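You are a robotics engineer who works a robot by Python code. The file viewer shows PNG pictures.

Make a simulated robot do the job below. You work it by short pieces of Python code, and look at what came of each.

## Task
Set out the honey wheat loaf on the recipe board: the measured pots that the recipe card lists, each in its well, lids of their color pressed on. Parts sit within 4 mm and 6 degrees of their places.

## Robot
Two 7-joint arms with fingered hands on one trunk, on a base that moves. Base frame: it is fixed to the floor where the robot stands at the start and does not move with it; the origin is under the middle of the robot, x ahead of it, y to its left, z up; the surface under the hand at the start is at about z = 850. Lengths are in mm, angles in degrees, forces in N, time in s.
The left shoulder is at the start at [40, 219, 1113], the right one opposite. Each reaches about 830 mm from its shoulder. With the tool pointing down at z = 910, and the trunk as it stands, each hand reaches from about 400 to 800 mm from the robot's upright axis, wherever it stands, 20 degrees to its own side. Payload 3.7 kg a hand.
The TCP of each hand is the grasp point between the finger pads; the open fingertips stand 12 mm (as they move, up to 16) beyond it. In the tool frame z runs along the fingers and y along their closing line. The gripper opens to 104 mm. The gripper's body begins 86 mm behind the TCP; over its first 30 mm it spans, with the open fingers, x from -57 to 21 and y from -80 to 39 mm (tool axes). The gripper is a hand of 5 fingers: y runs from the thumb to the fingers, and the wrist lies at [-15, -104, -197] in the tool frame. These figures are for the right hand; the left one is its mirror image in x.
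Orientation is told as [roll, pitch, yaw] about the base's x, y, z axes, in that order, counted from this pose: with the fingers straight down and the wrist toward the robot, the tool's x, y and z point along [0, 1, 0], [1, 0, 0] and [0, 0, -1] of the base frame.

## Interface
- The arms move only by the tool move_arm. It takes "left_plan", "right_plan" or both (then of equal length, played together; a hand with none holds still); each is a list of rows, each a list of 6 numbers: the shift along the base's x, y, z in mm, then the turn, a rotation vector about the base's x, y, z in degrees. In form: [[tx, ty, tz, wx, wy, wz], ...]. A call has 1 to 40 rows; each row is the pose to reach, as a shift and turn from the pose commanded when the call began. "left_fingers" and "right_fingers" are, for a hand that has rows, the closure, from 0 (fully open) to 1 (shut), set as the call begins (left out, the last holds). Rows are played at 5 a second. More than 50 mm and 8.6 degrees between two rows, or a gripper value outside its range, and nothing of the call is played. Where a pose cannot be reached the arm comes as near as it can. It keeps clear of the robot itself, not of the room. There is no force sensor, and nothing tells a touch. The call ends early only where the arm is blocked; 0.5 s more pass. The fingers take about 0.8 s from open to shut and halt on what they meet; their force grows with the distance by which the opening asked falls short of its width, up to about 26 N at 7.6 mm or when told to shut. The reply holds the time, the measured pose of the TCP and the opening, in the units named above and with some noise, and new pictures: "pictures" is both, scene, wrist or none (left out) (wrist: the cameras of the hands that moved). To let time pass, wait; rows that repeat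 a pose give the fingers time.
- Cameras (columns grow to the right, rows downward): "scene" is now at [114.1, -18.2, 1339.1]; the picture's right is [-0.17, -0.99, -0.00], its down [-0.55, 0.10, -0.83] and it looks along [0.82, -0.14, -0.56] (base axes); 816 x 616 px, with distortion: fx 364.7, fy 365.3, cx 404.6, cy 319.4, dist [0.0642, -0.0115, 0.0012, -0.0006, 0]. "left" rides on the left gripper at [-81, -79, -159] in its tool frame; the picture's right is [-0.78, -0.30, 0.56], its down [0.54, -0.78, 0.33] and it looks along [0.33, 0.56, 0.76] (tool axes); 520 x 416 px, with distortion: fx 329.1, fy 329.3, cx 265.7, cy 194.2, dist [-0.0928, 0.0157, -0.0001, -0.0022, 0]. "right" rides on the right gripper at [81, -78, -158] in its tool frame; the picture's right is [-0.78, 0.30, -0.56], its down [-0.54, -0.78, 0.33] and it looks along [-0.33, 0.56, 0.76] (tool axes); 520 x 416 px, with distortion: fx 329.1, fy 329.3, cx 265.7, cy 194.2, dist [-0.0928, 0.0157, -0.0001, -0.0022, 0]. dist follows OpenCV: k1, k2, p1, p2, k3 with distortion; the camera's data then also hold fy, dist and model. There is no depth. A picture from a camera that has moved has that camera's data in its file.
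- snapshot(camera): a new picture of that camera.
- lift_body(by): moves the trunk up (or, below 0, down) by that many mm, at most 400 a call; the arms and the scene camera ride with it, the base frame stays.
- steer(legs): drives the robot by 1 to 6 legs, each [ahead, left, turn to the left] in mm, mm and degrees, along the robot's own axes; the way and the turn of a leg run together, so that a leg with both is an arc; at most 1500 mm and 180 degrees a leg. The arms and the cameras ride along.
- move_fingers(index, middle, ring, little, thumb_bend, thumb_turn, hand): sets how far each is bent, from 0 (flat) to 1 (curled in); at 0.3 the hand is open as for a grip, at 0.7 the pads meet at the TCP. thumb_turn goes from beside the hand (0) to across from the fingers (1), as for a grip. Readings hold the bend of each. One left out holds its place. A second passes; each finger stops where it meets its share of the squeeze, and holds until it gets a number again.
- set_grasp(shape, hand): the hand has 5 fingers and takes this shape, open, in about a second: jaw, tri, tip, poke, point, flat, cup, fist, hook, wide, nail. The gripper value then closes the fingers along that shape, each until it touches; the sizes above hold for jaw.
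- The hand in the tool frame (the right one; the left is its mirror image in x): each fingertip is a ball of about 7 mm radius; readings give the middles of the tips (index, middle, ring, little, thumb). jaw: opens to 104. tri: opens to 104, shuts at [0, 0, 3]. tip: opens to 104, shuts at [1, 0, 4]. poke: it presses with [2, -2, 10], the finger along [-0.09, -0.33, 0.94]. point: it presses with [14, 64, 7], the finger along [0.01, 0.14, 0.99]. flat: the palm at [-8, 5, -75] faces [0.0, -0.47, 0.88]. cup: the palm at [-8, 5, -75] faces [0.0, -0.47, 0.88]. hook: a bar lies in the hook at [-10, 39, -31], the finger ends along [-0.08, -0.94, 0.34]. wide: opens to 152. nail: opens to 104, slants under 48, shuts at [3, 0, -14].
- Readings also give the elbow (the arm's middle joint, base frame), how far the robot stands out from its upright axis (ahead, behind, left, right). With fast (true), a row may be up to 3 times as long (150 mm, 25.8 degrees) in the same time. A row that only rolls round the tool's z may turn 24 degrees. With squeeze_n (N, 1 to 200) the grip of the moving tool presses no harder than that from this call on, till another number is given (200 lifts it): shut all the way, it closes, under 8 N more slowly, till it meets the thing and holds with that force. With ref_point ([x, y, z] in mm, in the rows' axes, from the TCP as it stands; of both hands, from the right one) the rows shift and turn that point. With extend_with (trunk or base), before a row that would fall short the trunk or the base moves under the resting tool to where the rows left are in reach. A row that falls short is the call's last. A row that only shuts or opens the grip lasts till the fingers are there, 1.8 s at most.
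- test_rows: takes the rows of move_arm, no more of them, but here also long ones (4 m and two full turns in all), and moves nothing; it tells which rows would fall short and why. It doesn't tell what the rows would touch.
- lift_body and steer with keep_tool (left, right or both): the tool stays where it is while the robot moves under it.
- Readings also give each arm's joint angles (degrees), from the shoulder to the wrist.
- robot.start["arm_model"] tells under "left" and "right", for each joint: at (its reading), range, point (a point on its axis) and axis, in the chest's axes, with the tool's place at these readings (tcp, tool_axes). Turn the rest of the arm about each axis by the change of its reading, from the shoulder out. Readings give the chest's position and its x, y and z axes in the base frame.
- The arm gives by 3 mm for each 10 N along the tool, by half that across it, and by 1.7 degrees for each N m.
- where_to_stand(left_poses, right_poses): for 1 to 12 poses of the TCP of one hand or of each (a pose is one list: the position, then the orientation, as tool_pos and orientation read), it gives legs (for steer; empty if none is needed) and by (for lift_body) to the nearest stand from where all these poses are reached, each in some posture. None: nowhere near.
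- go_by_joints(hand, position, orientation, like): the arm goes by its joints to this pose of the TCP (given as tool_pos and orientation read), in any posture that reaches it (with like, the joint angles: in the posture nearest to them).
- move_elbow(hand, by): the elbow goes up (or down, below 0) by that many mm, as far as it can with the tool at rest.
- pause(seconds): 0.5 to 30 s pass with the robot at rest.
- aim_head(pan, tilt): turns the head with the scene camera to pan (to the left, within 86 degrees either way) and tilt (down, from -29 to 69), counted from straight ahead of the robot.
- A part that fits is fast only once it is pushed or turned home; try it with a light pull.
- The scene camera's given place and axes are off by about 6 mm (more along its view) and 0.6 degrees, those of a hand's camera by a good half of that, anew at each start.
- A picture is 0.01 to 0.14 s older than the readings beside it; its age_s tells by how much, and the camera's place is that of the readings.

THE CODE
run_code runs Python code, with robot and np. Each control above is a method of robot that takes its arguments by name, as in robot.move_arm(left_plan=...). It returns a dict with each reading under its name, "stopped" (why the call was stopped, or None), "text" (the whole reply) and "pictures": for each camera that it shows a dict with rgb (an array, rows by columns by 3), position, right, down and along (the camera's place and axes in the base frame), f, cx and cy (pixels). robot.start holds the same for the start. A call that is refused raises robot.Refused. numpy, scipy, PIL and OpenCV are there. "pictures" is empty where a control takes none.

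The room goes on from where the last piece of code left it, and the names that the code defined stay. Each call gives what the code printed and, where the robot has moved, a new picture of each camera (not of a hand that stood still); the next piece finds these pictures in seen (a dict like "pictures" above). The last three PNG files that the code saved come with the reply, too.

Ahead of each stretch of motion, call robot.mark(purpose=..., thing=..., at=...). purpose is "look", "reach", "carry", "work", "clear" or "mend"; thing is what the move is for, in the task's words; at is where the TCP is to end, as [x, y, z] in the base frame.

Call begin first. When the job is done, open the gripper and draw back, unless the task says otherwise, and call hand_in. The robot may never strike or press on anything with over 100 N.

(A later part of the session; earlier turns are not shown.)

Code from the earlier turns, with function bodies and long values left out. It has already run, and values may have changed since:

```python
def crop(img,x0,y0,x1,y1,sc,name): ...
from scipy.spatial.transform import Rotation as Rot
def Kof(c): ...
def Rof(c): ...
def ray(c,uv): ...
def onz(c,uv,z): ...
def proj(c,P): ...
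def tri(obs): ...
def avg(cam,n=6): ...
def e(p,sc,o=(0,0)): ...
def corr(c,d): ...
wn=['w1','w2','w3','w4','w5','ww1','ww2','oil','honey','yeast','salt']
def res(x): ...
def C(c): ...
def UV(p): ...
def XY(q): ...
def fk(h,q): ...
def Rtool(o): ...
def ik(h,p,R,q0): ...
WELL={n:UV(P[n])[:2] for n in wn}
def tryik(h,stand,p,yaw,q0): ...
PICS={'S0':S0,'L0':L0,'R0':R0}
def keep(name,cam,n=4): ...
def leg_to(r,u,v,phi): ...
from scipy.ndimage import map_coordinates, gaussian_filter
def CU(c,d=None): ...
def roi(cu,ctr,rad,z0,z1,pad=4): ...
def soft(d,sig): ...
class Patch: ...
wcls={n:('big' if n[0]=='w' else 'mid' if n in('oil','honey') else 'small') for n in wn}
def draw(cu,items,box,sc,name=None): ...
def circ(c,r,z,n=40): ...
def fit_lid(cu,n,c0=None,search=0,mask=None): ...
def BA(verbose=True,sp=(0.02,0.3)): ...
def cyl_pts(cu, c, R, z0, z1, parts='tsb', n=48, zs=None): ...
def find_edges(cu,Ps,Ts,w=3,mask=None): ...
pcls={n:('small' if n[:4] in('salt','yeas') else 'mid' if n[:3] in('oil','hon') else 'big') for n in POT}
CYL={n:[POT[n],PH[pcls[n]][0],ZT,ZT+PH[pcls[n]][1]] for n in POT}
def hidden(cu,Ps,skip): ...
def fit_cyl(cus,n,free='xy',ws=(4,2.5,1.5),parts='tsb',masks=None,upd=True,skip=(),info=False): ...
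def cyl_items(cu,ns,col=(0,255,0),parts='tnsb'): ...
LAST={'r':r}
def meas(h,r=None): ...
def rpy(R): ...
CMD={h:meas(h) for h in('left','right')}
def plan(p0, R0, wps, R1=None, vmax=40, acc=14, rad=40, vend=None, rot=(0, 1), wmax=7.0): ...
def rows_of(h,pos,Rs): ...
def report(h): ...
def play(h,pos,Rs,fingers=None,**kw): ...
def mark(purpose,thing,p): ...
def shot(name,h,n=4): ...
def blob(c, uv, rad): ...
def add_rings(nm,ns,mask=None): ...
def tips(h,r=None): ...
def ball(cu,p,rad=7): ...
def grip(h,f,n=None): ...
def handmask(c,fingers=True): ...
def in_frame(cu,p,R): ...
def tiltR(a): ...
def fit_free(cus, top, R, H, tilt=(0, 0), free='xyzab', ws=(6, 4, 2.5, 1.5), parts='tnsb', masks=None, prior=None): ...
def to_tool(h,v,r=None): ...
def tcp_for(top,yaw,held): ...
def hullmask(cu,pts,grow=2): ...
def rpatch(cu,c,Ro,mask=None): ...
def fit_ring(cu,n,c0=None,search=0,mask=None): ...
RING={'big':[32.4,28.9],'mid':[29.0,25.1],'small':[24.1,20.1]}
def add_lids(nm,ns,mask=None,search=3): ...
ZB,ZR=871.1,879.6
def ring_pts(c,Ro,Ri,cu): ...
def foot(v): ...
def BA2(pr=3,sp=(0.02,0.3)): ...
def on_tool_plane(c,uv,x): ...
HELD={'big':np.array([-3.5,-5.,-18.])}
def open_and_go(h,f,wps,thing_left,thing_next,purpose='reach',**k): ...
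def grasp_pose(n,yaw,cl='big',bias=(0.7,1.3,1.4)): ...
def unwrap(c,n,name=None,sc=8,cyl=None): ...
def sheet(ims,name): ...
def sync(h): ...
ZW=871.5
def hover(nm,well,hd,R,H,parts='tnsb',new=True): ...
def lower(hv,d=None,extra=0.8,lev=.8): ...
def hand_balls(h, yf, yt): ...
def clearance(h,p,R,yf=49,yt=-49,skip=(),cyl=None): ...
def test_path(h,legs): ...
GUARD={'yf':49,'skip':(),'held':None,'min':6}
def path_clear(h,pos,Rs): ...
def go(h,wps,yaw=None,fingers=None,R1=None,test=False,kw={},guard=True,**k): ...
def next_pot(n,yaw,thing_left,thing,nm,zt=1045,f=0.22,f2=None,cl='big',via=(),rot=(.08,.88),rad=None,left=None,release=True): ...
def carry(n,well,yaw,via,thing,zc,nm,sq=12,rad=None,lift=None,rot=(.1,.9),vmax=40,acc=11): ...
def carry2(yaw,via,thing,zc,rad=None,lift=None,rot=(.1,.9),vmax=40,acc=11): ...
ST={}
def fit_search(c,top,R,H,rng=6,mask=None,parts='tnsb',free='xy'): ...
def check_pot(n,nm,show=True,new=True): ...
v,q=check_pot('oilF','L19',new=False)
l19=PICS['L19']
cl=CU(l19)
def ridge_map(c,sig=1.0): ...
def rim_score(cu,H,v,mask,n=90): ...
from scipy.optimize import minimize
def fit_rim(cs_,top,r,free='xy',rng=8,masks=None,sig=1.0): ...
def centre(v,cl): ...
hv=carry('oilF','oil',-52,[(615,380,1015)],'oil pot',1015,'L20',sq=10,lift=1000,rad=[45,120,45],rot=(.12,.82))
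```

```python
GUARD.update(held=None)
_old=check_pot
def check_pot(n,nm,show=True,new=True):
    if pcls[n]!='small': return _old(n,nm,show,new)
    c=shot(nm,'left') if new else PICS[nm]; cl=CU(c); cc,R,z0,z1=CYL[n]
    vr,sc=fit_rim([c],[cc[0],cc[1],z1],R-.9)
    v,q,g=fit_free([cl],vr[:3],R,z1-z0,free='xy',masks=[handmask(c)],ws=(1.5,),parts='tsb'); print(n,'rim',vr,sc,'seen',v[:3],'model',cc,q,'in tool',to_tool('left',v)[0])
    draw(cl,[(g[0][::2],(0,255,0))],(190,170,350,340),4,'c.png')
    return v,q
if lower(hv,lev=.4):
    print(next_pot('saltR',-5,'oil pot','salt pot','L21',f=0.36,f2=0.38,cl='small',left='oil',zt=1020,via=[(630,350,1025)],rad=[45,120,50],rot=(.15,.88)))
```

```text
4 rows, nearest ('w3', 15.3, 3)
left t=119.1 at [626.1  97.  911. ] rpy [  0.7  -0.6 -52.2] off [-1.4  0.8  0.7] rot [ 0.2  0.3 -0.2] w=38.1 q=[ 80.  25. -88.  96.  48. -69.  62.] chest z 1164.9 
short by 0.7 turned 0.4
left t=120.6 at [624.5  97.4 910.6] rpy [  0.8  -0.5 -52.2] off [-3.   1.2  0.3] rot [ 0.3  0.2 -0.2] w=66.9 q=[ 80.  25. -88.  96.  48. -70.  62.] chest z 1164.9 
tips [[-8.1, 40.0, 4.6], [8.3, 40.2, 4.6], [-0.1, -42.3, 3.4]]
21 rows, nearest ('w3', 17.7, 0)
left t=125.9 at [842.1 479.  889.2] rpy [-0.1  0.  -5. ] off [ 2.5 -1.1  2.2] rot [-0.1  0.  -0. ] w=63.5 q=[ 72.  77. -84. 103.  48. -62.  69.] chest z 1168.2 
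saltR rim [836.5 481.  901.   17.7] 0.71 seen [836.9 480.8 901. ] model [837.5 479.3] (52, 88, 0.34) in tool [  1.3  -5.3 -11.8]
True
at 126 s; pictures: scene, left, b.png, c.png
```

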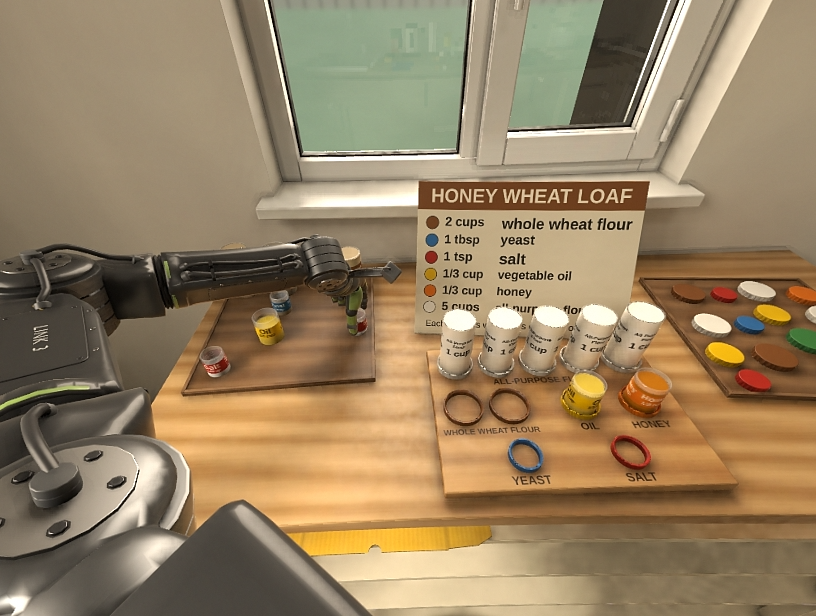

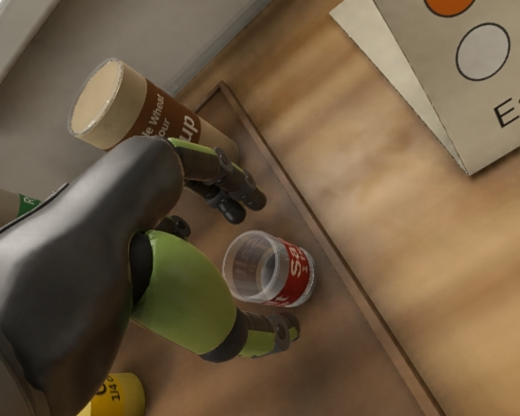

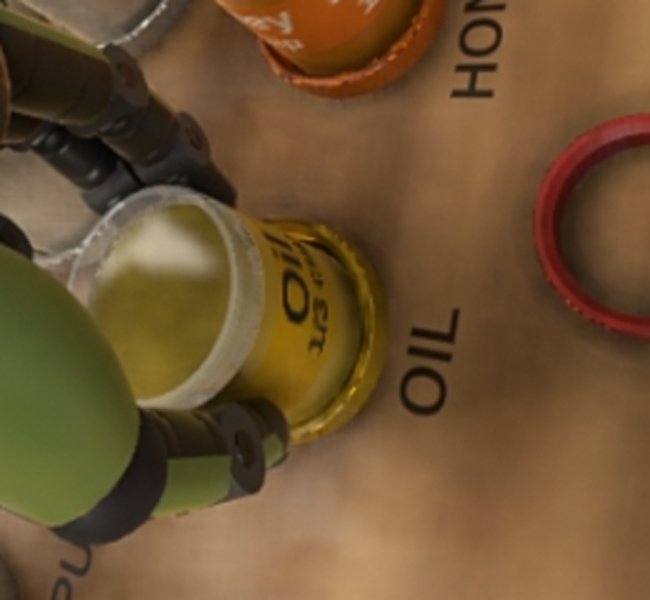

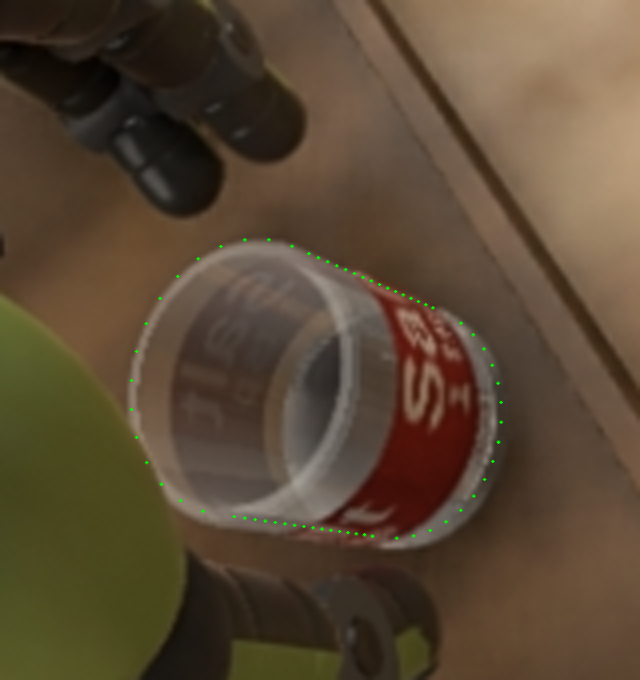

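```python
l21=PICS['L21']; cc=CYL['saltR'][0]
v,q,g=fit_free([CU(l21)],[cc[0],cc[1],901],19,43.5,free='xyr',masks=[handmask(l21)],ws=(1.5,1.2),parts='tsb'); print(v,q)
_go=go
def go(h,wps,yaw=None,fingers=None,R1=None,test=False,kw={},guard=True,**k):
    p0,R0=CMD[h]
    if yaw is not None: R1=Rtool([0,0,yaw])
    pos,Rs=plan(p0,R0,wps,R1,**k); w=path_clear(h,pos,Rs) if guard else ('',99,0)
    if w[1]<25 or test: print(len(pos),'rows, nearest',w)
    t=robot.test_rows(**{h+'_plan':rows_of(h,pos,Rs)})['text']
    if test: print(t.split('\n')[0]); return pos,Rs
    if not t.startswith('every row'): raise RuntimeError(t)
    if w[1]<GUARD['min']: raise RuntimeError('too close %s'%(w,))
    return play(h,pos,Rs,fingers,**kw)
_ff=fit_free
def hover(nm,well,hd,R,H,parts='tnsb',new=True):
    c=shot(nm,'left') if new else PICS[nm]; cl=CU(c); p,Rt=meas('left'); hm=handmask(c); top=p+Rt@hd; ws=(6,4,2.5,1.5)
    if R<21: top=fit_rim([c],top,R-1,rng=5)[0][:3]; ws=(2.5,1.5); parts='tsb'
    v,q,g=fit_free([cl],top,R,H,masks=[hm],parts=parts,ws=ws,free='xyab',prior=[.01,.01,1.5,.1,.1,1,1]); print('held',v,q,to_tool('left',v)[0],'foot',foot(v))
    m=hm&hullmask(cl,g[0],3)
    for k,(cc,r_,z0,z1) in CYL.items():
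        if k in WELL:
            pp=np.vstack([circ(cc,r_,z0),circ(cc,r_,z1)])
            if (((pp-cl['position'])@Rof(cl)[2])>30).all() and np.abs(proj(cl,pp)).max()<1500: m&=hullmask(cl,pp,2)
    offs={}
    for n in wn:
        if n in CYL or np.linalg.norm(WELL[n]-WELL[well])>160: continue
        qq=proj(cl,circ(WELL[n],RING[wcls[n]][0],ZR)).round().astype(int); ins=(qq[:,0]>0)&(qq[:,0]<519)&(qq[:,1]>0)&(qq[:,1]<415)
        fr=m[qq[ins,1],qq[ins,0]].sum()/40
        if fr>.3: cc,rm,ok=fit_ring(cl,n,mask=m); offs[n]=(cc-WELL[n],fr); print('  ring',n,cc-WELL[n],round(fr,2),round(rm,1))
    o=np.average([x[0] for x in offs.values()],0,[x[1]**2 for x in offs.values()]) if offs else np.zeros(2)
    d=WELL[well]+o-foot(v)[:2]; print('correction',d,'foot over board',round(foot(v)[2]-ZW,1))
    cs=CU(keep(nm+'s','scene',2)); v2,q2,g2=fit_free([cs],v[:3],R,H,v[3:5],free='xy',parts='sb',ws=(2.5,1.5)); ds=WELL[well]-foot(v2)[:2]; print('scene correction',ds,q2)
    draw(cl,[(g[0][::2],(0,255,0))]+[(circ(WELL[well]+o,rr,ZR),(255,0,0)) for rr in RING[wcls[well]]],(190,170,390,350),4,'a.png')
    return dict(d=d,ds=ds,v=v,h=foot(v)[2]-ZW,well=well,R=R,H=H)
def carry2(yaw,via,thing,zc,rad=None,lift=None,rot=(.1,.9),vmax=40,acc=11):
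    hd,R,H,nm,well=[ST[k] for k in('hd','R','H','nm','well')]
    w=WELL[well]; tg=tcp_for([w[0],w[1],ZR+7+H],yaw,hd+[0,1.5,0]); p0=CMD['left'][0]
    mark('carry',thing,tg-[0,0,15]); GUARD.update(yf=R+5,skip=(),held=(hd,R,H))
    wps=[[p0[0],p0[1],lift or zc]]+[list(x) for x in via]+[[tg[0],tg[1],zc],tg]
    go('left',wps,yaw=yaw,rad=rad or [30]+[70]*len(via)+[22],rot=rot,vmax=vmax,acc=acc); GUARD.update(held=None)
    return hover(nm,well,hd,R,H)
def carry(n,well,yaw,via,thing,zc,nm,sq=12,rad=None,lift=None,rot=(.1,.9),vmax=40,acc=11):
    c,R,z0,z1=CYL.pop(n); H=z1-z0
    grip('left',1,sq); sync('left')
    cg=shot(nm+'g','left',2); p,Rt=meas('left')
    if R<21: v=np.r_[fit_rim([cg],[c[0],c[1],z1],R-1,rng=6)[0][:3],0,0]; q=None
    else: v,q,g=fit_search(cg,[c[0],c[1],z1],R,H)
    hd=to_tool('left',v)[0]; print('gripped',v[:3],q,hd)
    ST.update(hd=hd,R=R,H=H,nm=nm,well=well)
    return carry2(yaw,via,thing,zc,rad,lift,rot,vmax,acc)
CYL['saltR'][1]=CYL['yeast'][1]=18.9
hv=carry('saltR','salt',-52,[(625,370,1000)],'salt pot',985,'L22',sq=9,lift=990,rad=[50,120,40],rot=(.12,.85))
```

```text
[836.  480.8 901.    0.    0.   19.1  43.5] (63, 72, 0.15)
left t=128.0 at [842.  479.2 889.3] rpy [-0.1  0.  -5. ] off [ 2.4 -0.9  2.3] rot [-0.1  0.  -0. ] w=30.6 q=[ 72.  77. -84. 103.  48. -62.  69.] chest z 1168.2 
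tips [[-9.0, 21.8, 4.1], [8.9, 20.5, 3.8], [0.5, -24.8, 3.3]]
gripped [843.  479.7 901. ] None [  0.6   1.  -11.7]
left t=133.6 at [537.8  61.2 915.4] rpy [ -0.1   0.3 -51.9] off [ 0.1 -0.9 -3. ] rot [0.2 0.3 0.1] w=30.8 q=[ 79.  13. -87.  98.  45. -78.  72.] chest z 1166.0 
held [536.7  60.2 927.1   0.1   3.3  18.9  43.5] (70, 83, 0.13) [ -1.5  -0.  -11.7] foot [534.1  60.3 883.7]
  ring salt [-0.3  1. ] 0.4 2.8
correction [5.2 1.2] foot over board 12.2
scene correction [5.2 1.9] (69, 96, 0.27)
at 134 s; pictures: scene, left, a.png
```

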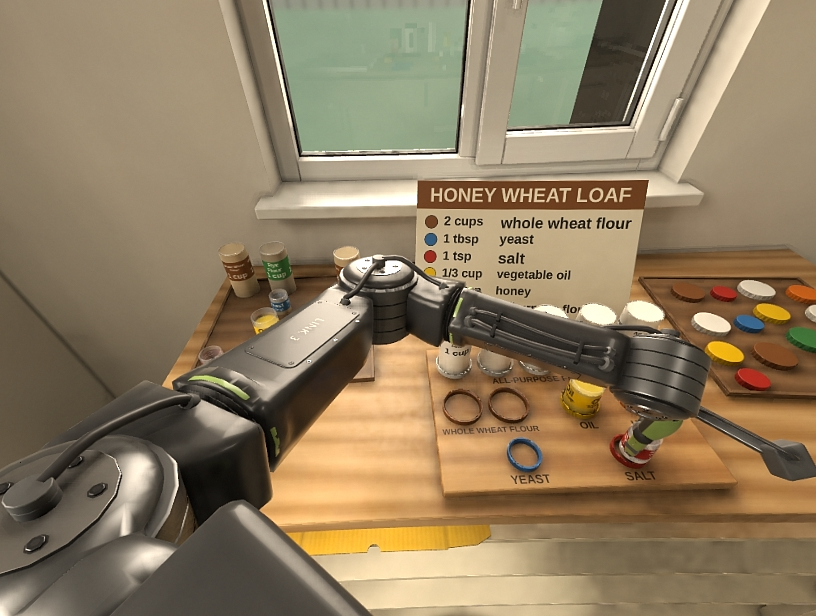

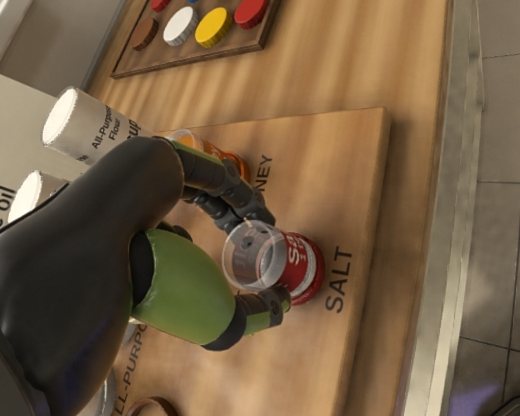

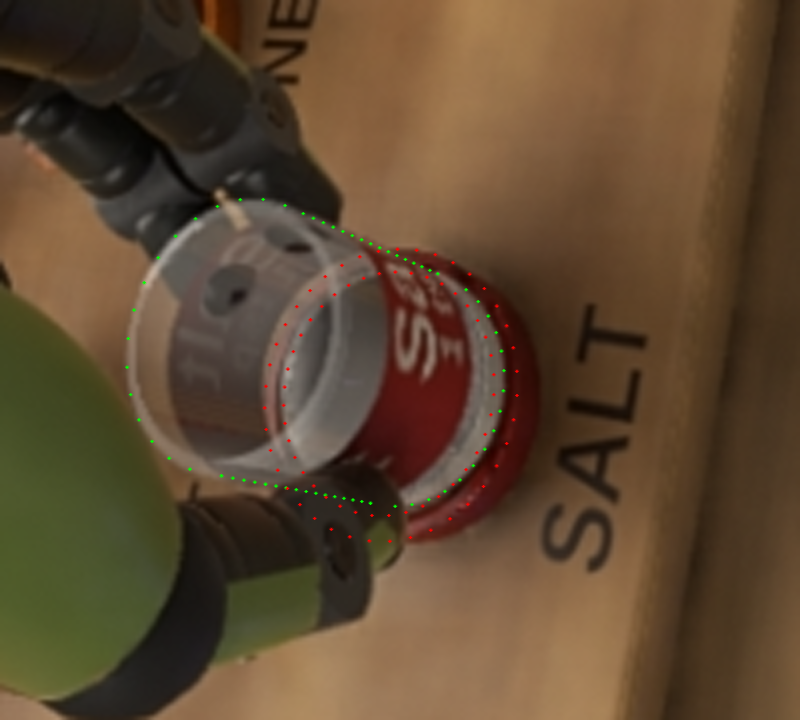

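```python
def lower(hv,d=None,extra=0.8,lev=.7):
    d=(hv['d']+hv['ds'])/2 if d is None else d; sync('left'); p0,Rc=CMD['left']; R0=meas('left')[1]
    v=hv['v']; f=foot(v); Rl=tiltR(-lev*v[3:5]) if np.hypot(*v[3:5])>1 else np.eye(3); p1=f+Rl@(p0-f)+[d[0],d[1],0]
    go('left',[p1-[0,0,np.clip(hv['h']-13,-.5,3)],p1-[0,0,hv['h']+extra]],R1=Rl@Rc,vmax=6,acc=4,rad=1.5,rot=(0,.3))
    p,R=meas('left'); short=p[2]-CMD['left'][0][2]; ang=np.degrees(Rot.from_matrix(R@(Rl@R0).T).magnitude())
    print('short by',round(short,1),'turned',round(ang,2))
    CYL[hv['well']]=[WELL[hv['well']].copy(),hv['R'],ZW,ZW+hv['H']]
    c=shot('tmp','left',2); crop(c['rgb'],190,170,390,350,3,'b.png')
    return short<2.6 and ang<.6
print(lower(hv,lev=.6))
c=PICS['tmp']; p,R=meas('left'); print('rim now',to_tool('left',np.r_[fit_rim([c],p+R@np.array([-1.5,0,-11.7]),17.9,rng=4)[0][:3],0,0])[0])
```

```text
6 rows, nearest ('oil', 22.6, 5)
left t=135.1 at [540.4  64.2 903.2] rpy [  1.3  -1.4 -52. ] off [-1.5  1.5  0.7] rot [-0.2  0.1 -0. ] w=30.6 q=[ 78.  14. -89.  99.  42. -78.  73.] chest z 1166.0 
short by 0.7 turned 0.45
True
rim now [ -0.7   3.4 -11.6]
at 135 s; pictures: scene, left, b.png
```

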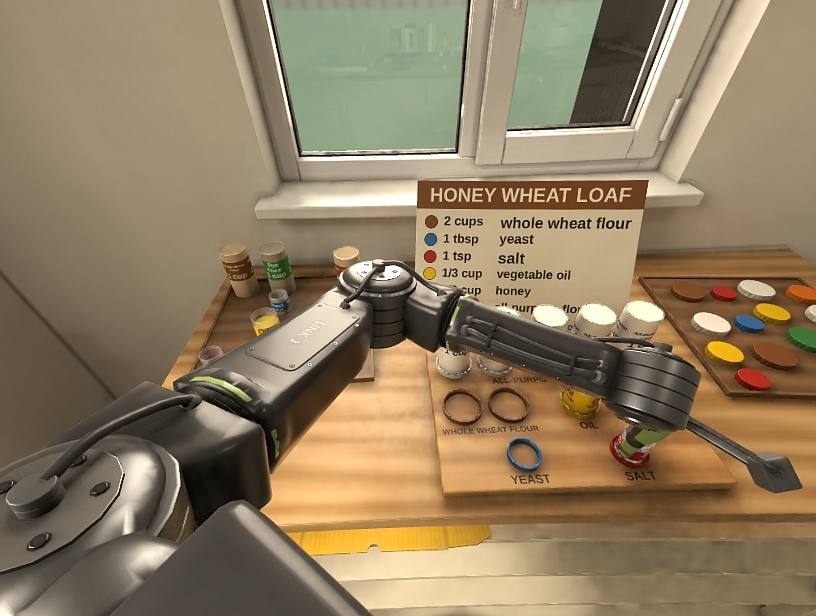

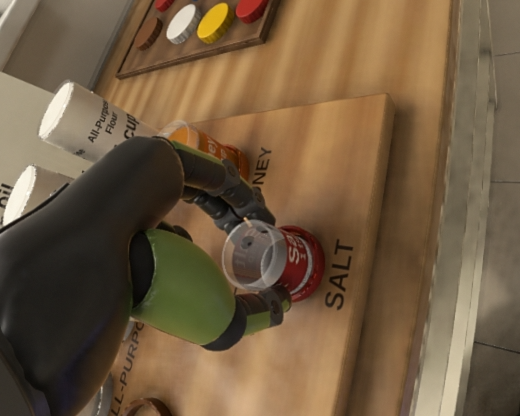

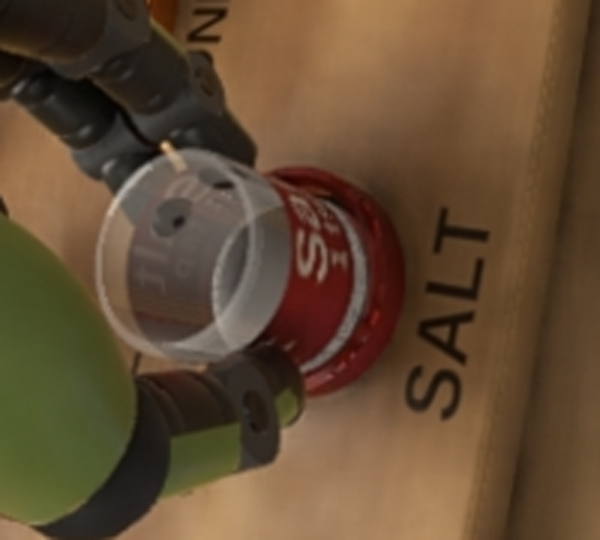

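```python
print(next_pot('yeast',75,'salt pot','yeast pot','L23',f=0.44,f2=0.41,cl='small',left='salt',zt=1010,via=[(630,350,1025),(830,590,1025)],rad=[50,110,80,50],rot=(.1,.86)))
```

```text
left t=136.6 at [540.2  64.6 902.9] rpy [  1.4  -1.2 -51.9] off [-1.7  1.8  0.4] rot [-0.   0.1  0.1] w=58.0 q=[ 78.  14. -89.  98.  42. -78.  73.] chest z 1166.0 
tips [[-8.2, 35.6, 3.7], [8.0, 36.0, 4.3], [-0.2, -37.0, 2.8]]
30 rows, nearest ('rye', 20.1, 29)
left t=143.6 at [907.7 655.  887.4] rpy [-0.1  0.2 75.1] off [0.6 1.  0.4] rot [-0.2 -0.   0.1] w=59.9 q=[  88.   67. -104.   66.   61.  -89.  114.] chest z 1169.5 
yeast rim [904. 652. 901.  18.] 0.61 seen [904.6 651.5 901. ] model [907.5 651.8] (63, 75, 0.21) in tool [  2.   -4.2 -13.6]
True
at 144 s; pictures: scene, left, c.png
```

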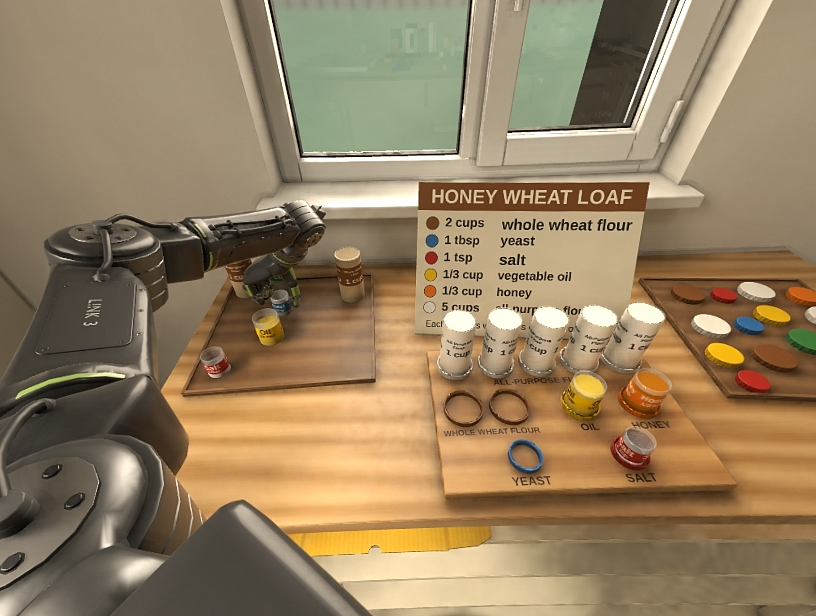

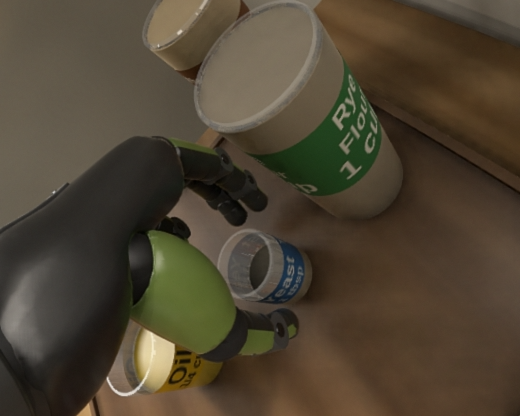

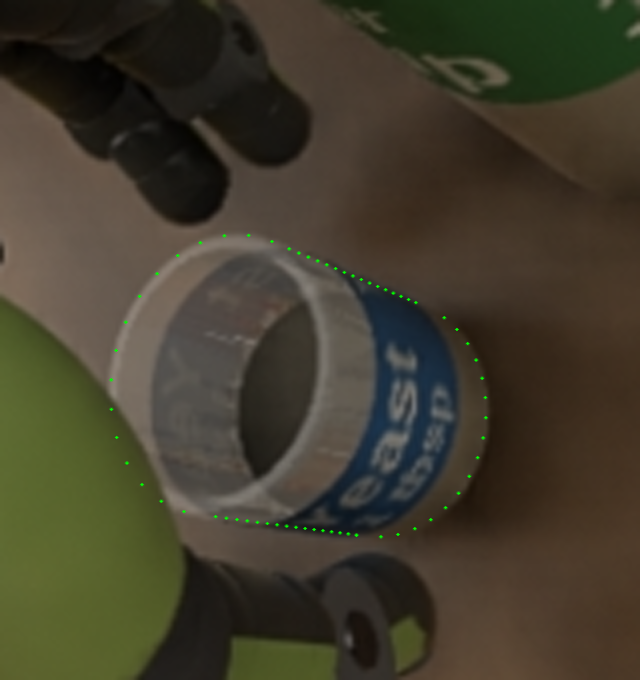

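```python
_rim=fit_rim
def fit_rim(cs_,top,r,free='xy',rng=8,masks=None,sig=1.0):
    # for a held small pot: whole outline, several starts
    v,q,g=fit_search(cs_[0],top,r+1,43.5,rng=4,parts='tsb'); return np.r_[v[:3],r],q
hv=carry('yeast','yeast',-48,[(810,560,1015),(640,370,1010)],'yeast pot',990,'L24',sq=9,lift=1010,rad=[40,80,100,40],rot=(.12,.9))
fit_rim=_rim
```

```text
left t=145.3 at [907.8 654.9 887.5] rpy [-0.1  0.2 75.1] off [0.7 0.9 0.5] rot [-0.2 -0.   0.1] w=30.8 q=[  88.   67. -104.   66.   61.  -89.  114.] chest z 1169.5 
tips [[-8.9, 20.7, 4.7], [9.1, 22.6, 3.7], [0.6, -25.6, 3.1]]
gripped [905.4 654.2 901. ] None [  2.1  -1.4 -13.5]
29 rows, nearest ('rye', 19.9, 0)
left t=152.2 at [535.3 209.5 915.8] rpy [ -0.1  -0.1 -48. ] off [-0.4 -1.9 -0.8] rot [-0.1  0.  -0. ] w=30.8 q=[  90.   35. -102.  129.   44.  -79.   91.] chest z 1166.5 
held [537.  210.4 929.3   0.1   0.3  18.9  43.5] (70, 77, 0.16) [  1.8   0.4 -13.5] foot [536.8 210.5 885.8]
  ring ww1 [ 0.2 -0.8] 0.48 4.5
  ring yeast [-0.7 -0.1] 0.4 6.2
correction [0.4 1.7] foot over board 14.3
scene correction [1.  2.6] (69, 94, 0.2)
at 152 s; pictures: scene, left, a.png
```

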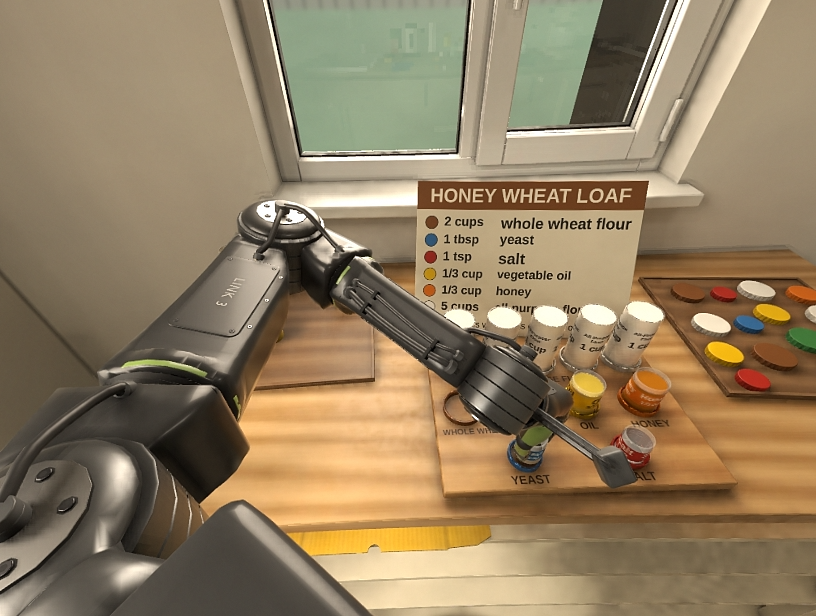

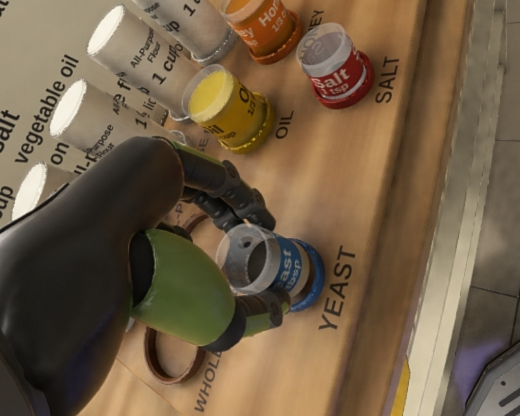

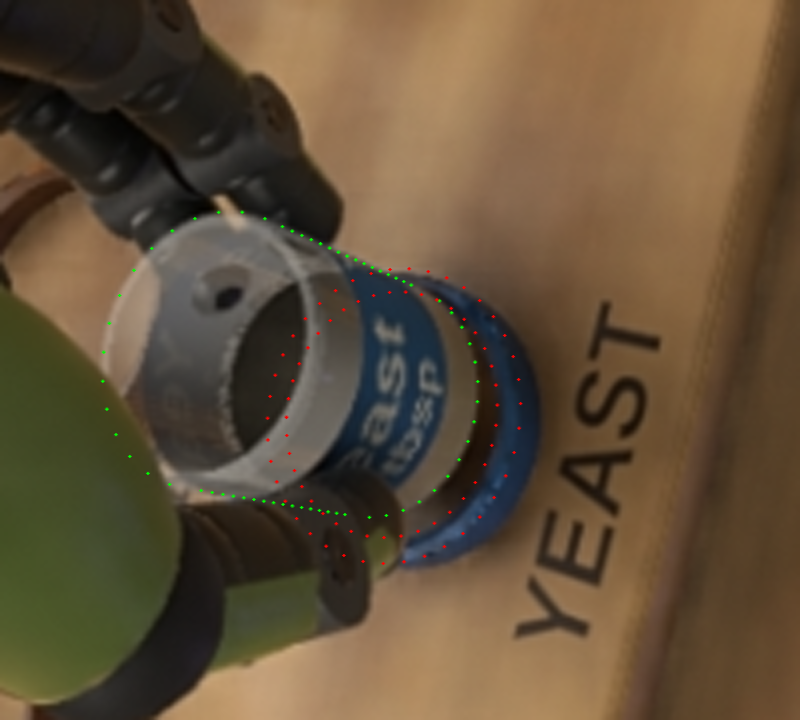

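```python
WW='whole wheat flour pot'
CYL['wwR'][0]=np.array([956.5,500.3])
if lower(hv):
    if next_pot('wwR',-8,'yeast pot',WW,'L25',f=0.44,f2=0.24,cl='big',left='yeast',zt=1010,via=[(640,370,1035),(800,470,1040)],rad=[50,80,80,45],rot=(.15,.85)):
        hv=carry('wwR','ww2',-34,[(770,450,1010),(618,350,1015)],WW,1015,'L26',sq=14,lift=1030,rad=[40,80,70,22],rot=(.2,.85))
```

```text
left t=153.6 at [535.4 210.2 903.2] rpy [ -0.2  -0.3 -48. ] off [-0.7 -1.4  2.5] rot [-0.4 -0.1 -0. ] w=30.7 q=[  89.   35. -104.  129.   42.  -77.   92.] chest z 1167.4 
short by 2.5 turned 0.22
left t=155.1 at [538.  211.6 900.3] rpy [ -0.   -0.1 -47.9] off [ 1.9 -0.1 -0.4] rot [-0.1 -0.1  0.1] w=58.8 q=[  89.   35. -105.  129.   42.  -77.   92.] chest z 1166.2 
tips [[-9.7, 36.5, 3.2], [7.3, 35.8, 3.5], [0.5, -37.1, 3.6]]
left t=160.4 at [960.9 502.8 952.3] rpy [-0.3  0.3 -8.1] off [0.2 1.5 0.8] rot [-0.3  0.3 -0.1] w=80.0 q=[ 92.  67. -97.  70.  71. -55.  38.] chest z 1165.5 
wwR seen [955.4 500.2 969.5] model [956.5 500.3] (90, 120, 0.22) in tool [ -3.4  -5.1 -17.2]
left t=162.5 at [960.7 502.9 951.8] rpy [-0.3  0.3 -8.1] off [0.  1.7 0.3] rot [-0.3  0.3 -0.1] w=46.9 q=[ 92.  67. -97.  70.  71. -55.  38.] chest z 1165.5 
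tips [[-8.6, 24.2, 3.7], [7.8, 23.0, 3.4], [0.6, -39.3, 2.6]]
gripped [954.1 500.7 969.5] (81, 108, 0.17) [ -3.2  -6.3 -17.7]
21 rows, nearest ('w2', 17.0, 20)
left t=167.2 at [625.8 211.8 982.1] rpy [  0.1   0.1 -34. ] off [-2.7 -2.5  1.2] rot [ 0.1  0.  -0. ] w=44.0 q=[ 98.  40. -97. 119.  58. -81.  86.] chest z 1167.0 
held [619.8 212.7 999.8   0.7   1.3  27.6 112. ] (86, 114, 0.2) [ -2.5  -5.4 -17.7] foot [617.4 214.2 887.8]
  ring ww1 [-0.5  0.3] 0.72 4.6
correction [4.7 0.5] foot over board 16.3
scene correction [4.7 1. ] (70, 95, 0.18)
at 167 s; pictures: scene, left, b.png, c.png, a.png
```

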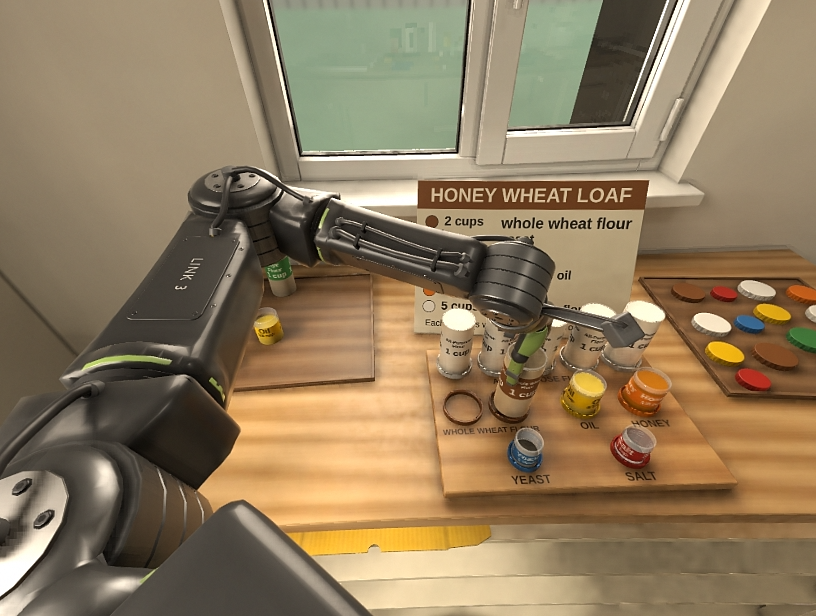

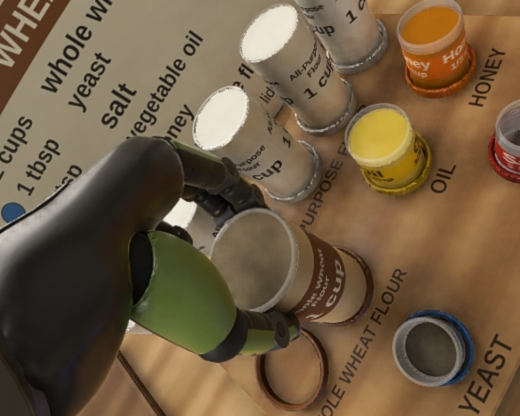

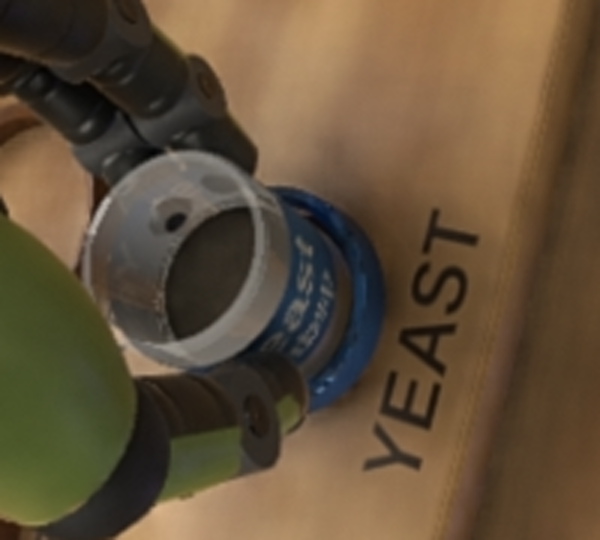

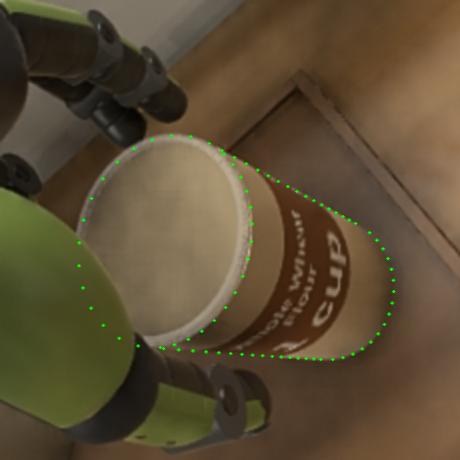

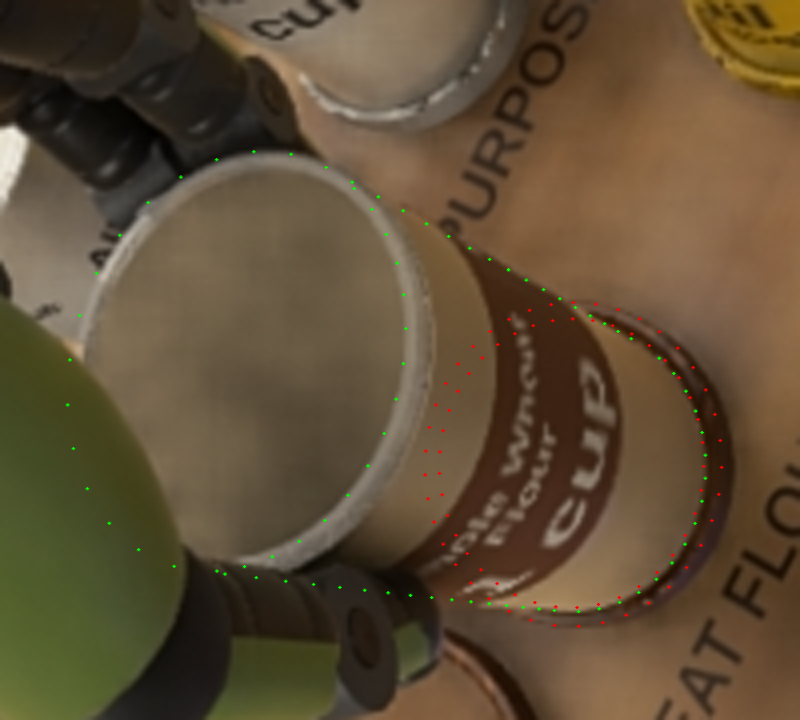

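```python
l26=PICS['L26']; cl=CU(l26); cs=CU(PICS['L26s'])
print('rim',fit_rim([l26],[*WELL['yeast'],915],17.9,'xyz',4),fit_rim([l26,PICS['L26s']],[*WELL['yeast'],915],17.9,'xyz',4),WELL['yeast'],'ring here',fit_ring(cl,'ww1',mask=handmask(l26))[0]-WELL['ww1'])
print('salt',fit_rim([PICS['L24'],PICS['L26s']],[*WELL['salt'],915],17.9,'xyz',4),WELL['salt'])
a=draw(cl,cyl_items(cl,['yeast']),(380,295,490,400),5); b=draw(cs,cyl_items(cs,['yeast','salt','oil','honey']),(495,360,685,480),4); sheet([a,b],'a.png')
```

```text
rim (array([536.3, 214.2, 915.5,  17.9]), np.float64(0.94)) (array([536.2, 214.1, 916.5,  17.9]), np.float64(0.96)) [537.4 212.7] ring here [-0.5  0.3]
salt (array([540.3,  60.6, 914.7,  17.9]), np.float64(0.84)) [539.6  60.5]
at 167 s; pictures: a.png
```

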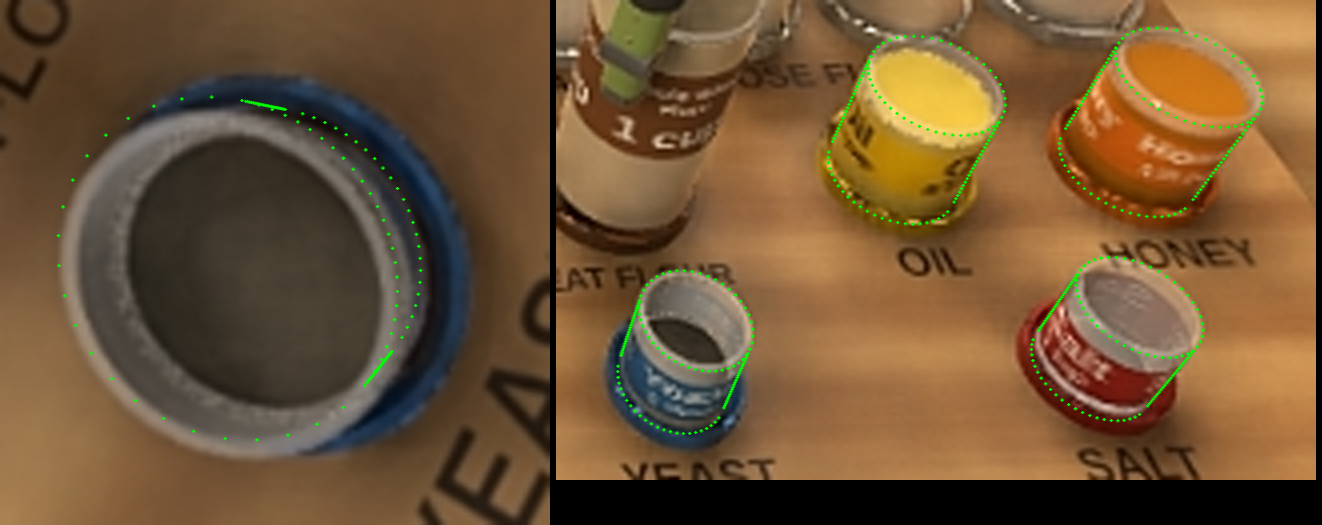

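```python
if lower(hv,lev=0):
    if next_pot('wwL',15,WW,WW,'L27',f=0.27,f2=0.24,cl='big',left='ww2',zt=1045,via=[(720,420,1045)],rad=[40,120,45],rot=(.1,.85)):
        hv=carry('wwL','ww1',-29,[(850,700,1050),(625,400,1030)],WW,1020,'L28',sq=14,lift=1040,rad=[40,90,70,22],rot=(.15,.85))
```

```text
6 rows, nearest ('w2', 13.0, 5)
left t=168.7 at [631.2 212.7 965.8] rpy [  0.   0. -34.] off [0.7 0.2 0.8] rot [ 0. -0. -0.] w=44.0 q=[ 96.  40. -99. 119.  55. -79.  86.] chest z 1169.7 
short by 0.8 turned 0.14
left t=170.6 at [632.8 213.1 964.4] rpy [  0.    0.1 -34. ] off [ 2.3  0.6 -0.6] rot [ 0.1  0.1 -0. ] w=77.3 q=[ 96.  40. -99. 119.  55. -79.  86.] chest z 1169.7 
tips [[-8.5, 45.1, 3.8], [8.2, 44.0, 4.0], [-0.2, -46.2, 3.1]]
23 rows, nearest ('w2', 8.7, 0)
left t=175.7 at [983.2 754.5 951.5] rpy [-0.1  0.2 15. ] off [-1.3  3.7  0. ] rot [-0.1  0.2 -0. ] w=79.3 q=[ 88.  79. -92.  49.  76. -52.  28.] chest z 1171.5 
wwL seen [982.7 749.1 969.5] model [981.  748.3] (113, 136, 0.2) in tool [ -5.1  -2.  -18. ]
left t=178.3 at [982.4 752.2 951. ] rpy [-0.   0.2 14.9] off [-2.1  1.4 -0.5] rot [-0.1  0.2 -0.1] w=44.0 q=[ 88.  79. -92.  50.  76. -53.  28.] chest z 1171.5 
tips [[-9.3, 26.9, 4.0], [9.7, 24.1, 5.0], [0.1, -36.9, 3.5]]
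gripped [980.7 746.6 969.5] (89, 107, 0.22) [ -5.   -3.1 -18.5]
24 rows, nearest ('w1', 15.9, 23)
left t=183.7 at [624.2 291.3 981.5] rpy [ -0.2   0.4 -29. ] off [-0.7 -2.5  1.4] rot [ 0.   0.4 -0. ] w=43.7 q=[ 93.  54. -92. 132.  55. -87.  87.] chest z 1171.0 
held [ 619.3  288.7 1000.     0.9    0.6   27.6  112. ] (84, 112, 0.16) [ -4.7  -3.2 -18.5] foot [618.2 290.4 888. ]
  ring ww1 [0.5 1.6] 0.48 4.1
correction [3.4 1.4] foot over board 16.5
scene correction [2.7 1.7] (83, 96, 0.14)
at 184 s; pictures: scene, left, b.png, c.png, a.png
```

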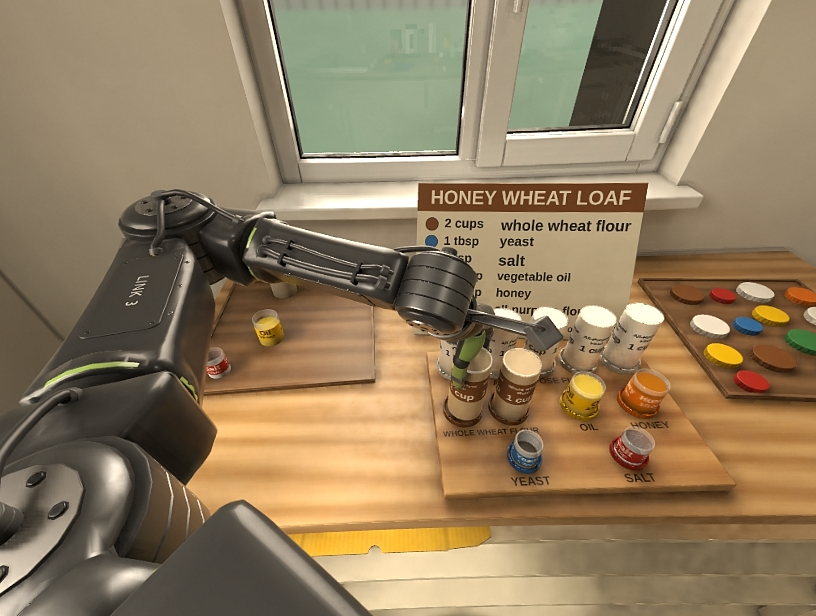

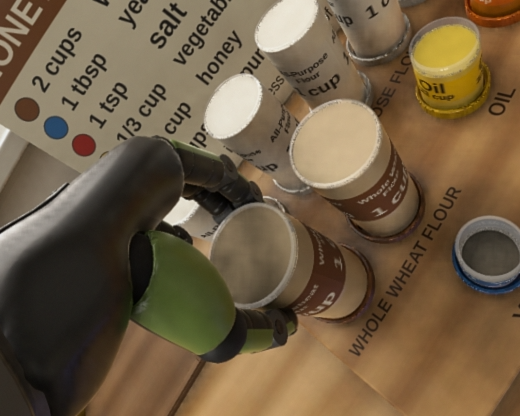

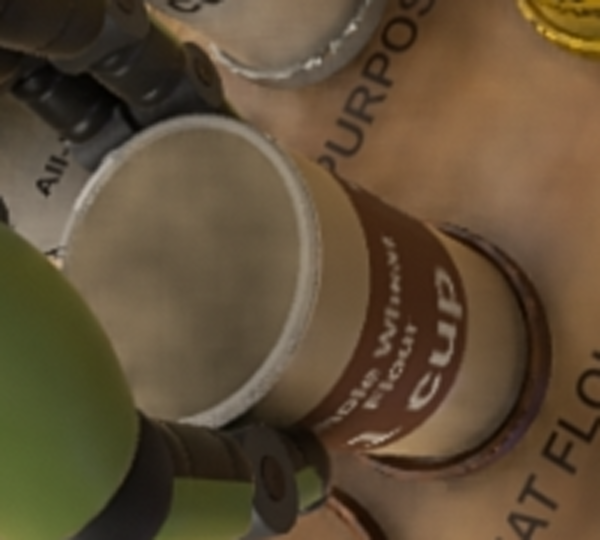

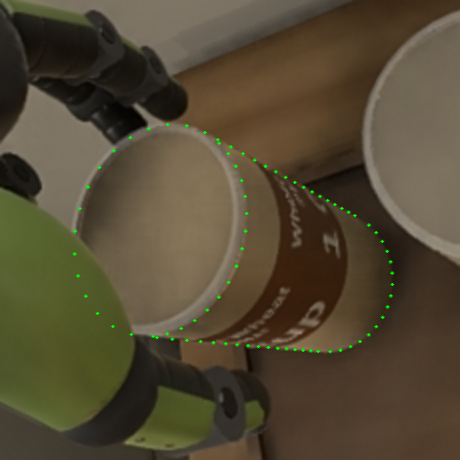

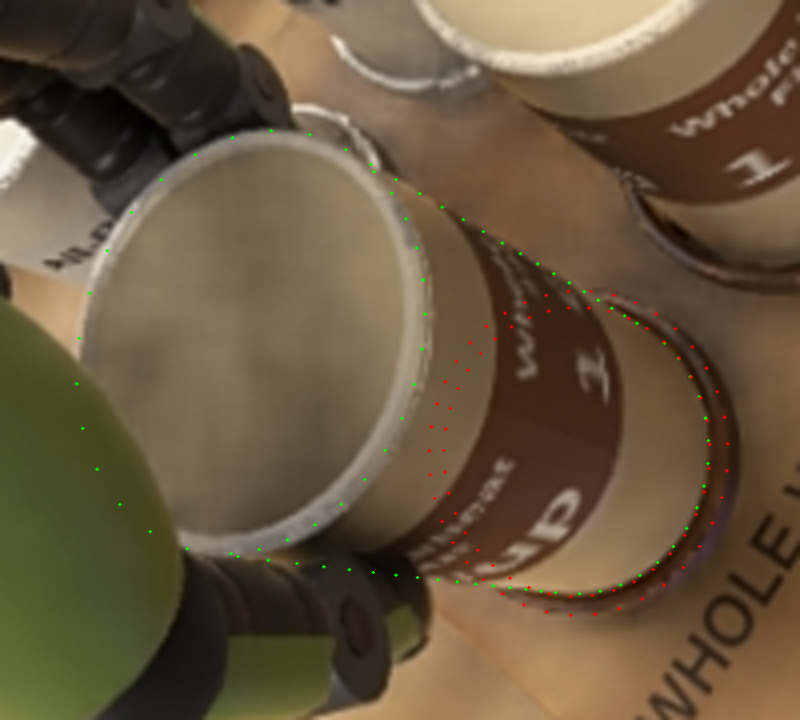

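```python
if lower(hv,lev=0):
    p0=CMD['left'][0]; park=[650,440,1110]
    mark('clear',WW,park); grip('left',0.28); sync('left'); p0=CMD['left'][0]
    GUARD.update(yf=45,skip=('ww1',),held=None)
    go('left',[[p0[0],p0[1],1060],park],yaw=-15,rad=45,rot=(.3,1),vmax=44)
    S29=keep('S29','scene',6); L29=shot('L29','left')
    cs=CU(S29)
    for n in wn:
        c,R,z0,z1=CYL[n]
        print(n,fit_free([cs],[c[0],c[1],z1],R,z1-z0,free='xy',ws=(2,1.2),parts='tn')[0][:2]-WELL[n],end='; ')
    draw(cs,cyl_items(cs,wn,parts='tn'),(420,290,690,490),4,'a.png')
    q0=np.array([92,67,-97,70,71,-55,38.]); qr=np.array(LAST['r']['right_joint angles']); print(qr)
    for stand in[(168,-45,20,58)]:
        for n,p,yaw in[('Lor',(903,-485,866),-15),('Lw_b',(922,-402,866),-10),('Lw_fr',(683,-467,866),-20),('Lred_f',(675,-216,866),0),('Lred_fup',(675,-216,1020),0),('w1',(716,292,985),40),('w1up',(716,292,1030),40),('ww1',(621,290,985),45),('salt',(540,60,915),50),('saltup',(540,60,1000),50),('yeast',(537,213,915),30),('yeast',(537,213,915),90),('honey',(627,3,930),35),('w5',(721,-12,985),25)]:
            q,er=tryik('right',stand,p,yaw,q0); print(n,q.round(),round(er,1))
```

```text
5 rows, nearest ('w1', 10.6, 4)
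left t=185.6 at [628.6 293.9 964.2] rpy [ -0.1  -0.1 -29. ] off [1.4 1.  0. ] rot [-0.1 -0.  -0. ] w=43.6 q=[ 93.  54. -95. 132.  52. -84.  88.] chest z 1169.6 
short by 0.0 turned 0.51
left t=186.9 at [628.9 294.3 963.3] rpy [  0.   0. -29.] off [ 1.6  1.5 -0.9] rot [ 0. -0. -0.] w=75.2 q=[ 93.  54. -95. 132.  52. -84.  88.] chest z 1169.5 
tips [[-7.8, 44.6, 4.0], [8.3, 45.2, 4.2], [-0.3, -46.2, 2.8]]
10 rows, nearest ('w1', 6.5, 0)
left t=189.3 at [ 648.5  442.1 1110.2] rpy [ -0.1   0.2 -14.9] off [-1.5  2.1  0.2] rot [-0.   0.2  0.1] w=75.2 q=[ 111.   78.  -78.  137.   80. -101.   75.] chest z 1173.1 
w1 [ 1.3 -0.1]; w2 [1.3 0.4]; w3 [0.7 0.6]; w4 [-0.6 -0.7]; w5 [ 1.9 -1. ]; ww1 [ 2.3 -0.9]; ww2 [ 1.8 -2.1]; oil [0.1 0.7]; honey [ 1.  -0.8]; yeast [-0.   0.5]; salt [0.2 0.4]; [  80.    68.8  -24.7  108.2   80.9 -113.6   28.4]
Lor [ 53.  61. -44.  46.  60. -51.  16.] 0.0
Lw_b [ 57.  57. -50.  51.  56. -53.  23.] 0.0
Lw_fr [ 32. 106. -67. 111.  44. -37.  82.] 0.0
Lred_f [ 43.  76. -62. 127.  34. -71.  79.] 0.0
Lred_fup [ 88.  80. -78. 131.  62. -85.  70.] 0.0
w1 [ 88.  -9. -83.  47.  61. -64.  40.] 0.0
w1up [ 93.  -9. -83.  45.  66. -67.  38.] 0.0
ww1 [ 90.  -4. -87.  71.  59. -69.  55.] 0.0
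salt [ 77.  36. -90. 130.  43. -76.  68.] 0.0
saltup [ 97.  36. -91. 131.  61. -74.  71.] 0.0
yeast [ 87.   2. -98. 100.  48. -83.  94.] 0.0
yeast [ 73.  13. -81.  96.  67. -60.  11.] 0.0
honey [ 78.  47. -85. 125.  47. -75.  67.] 0.0
w5 [ 88.  46. -85. 109.  58. -74.  61.] 0.0
at 189 s; pictures: scene, left, b.png, a.png
```

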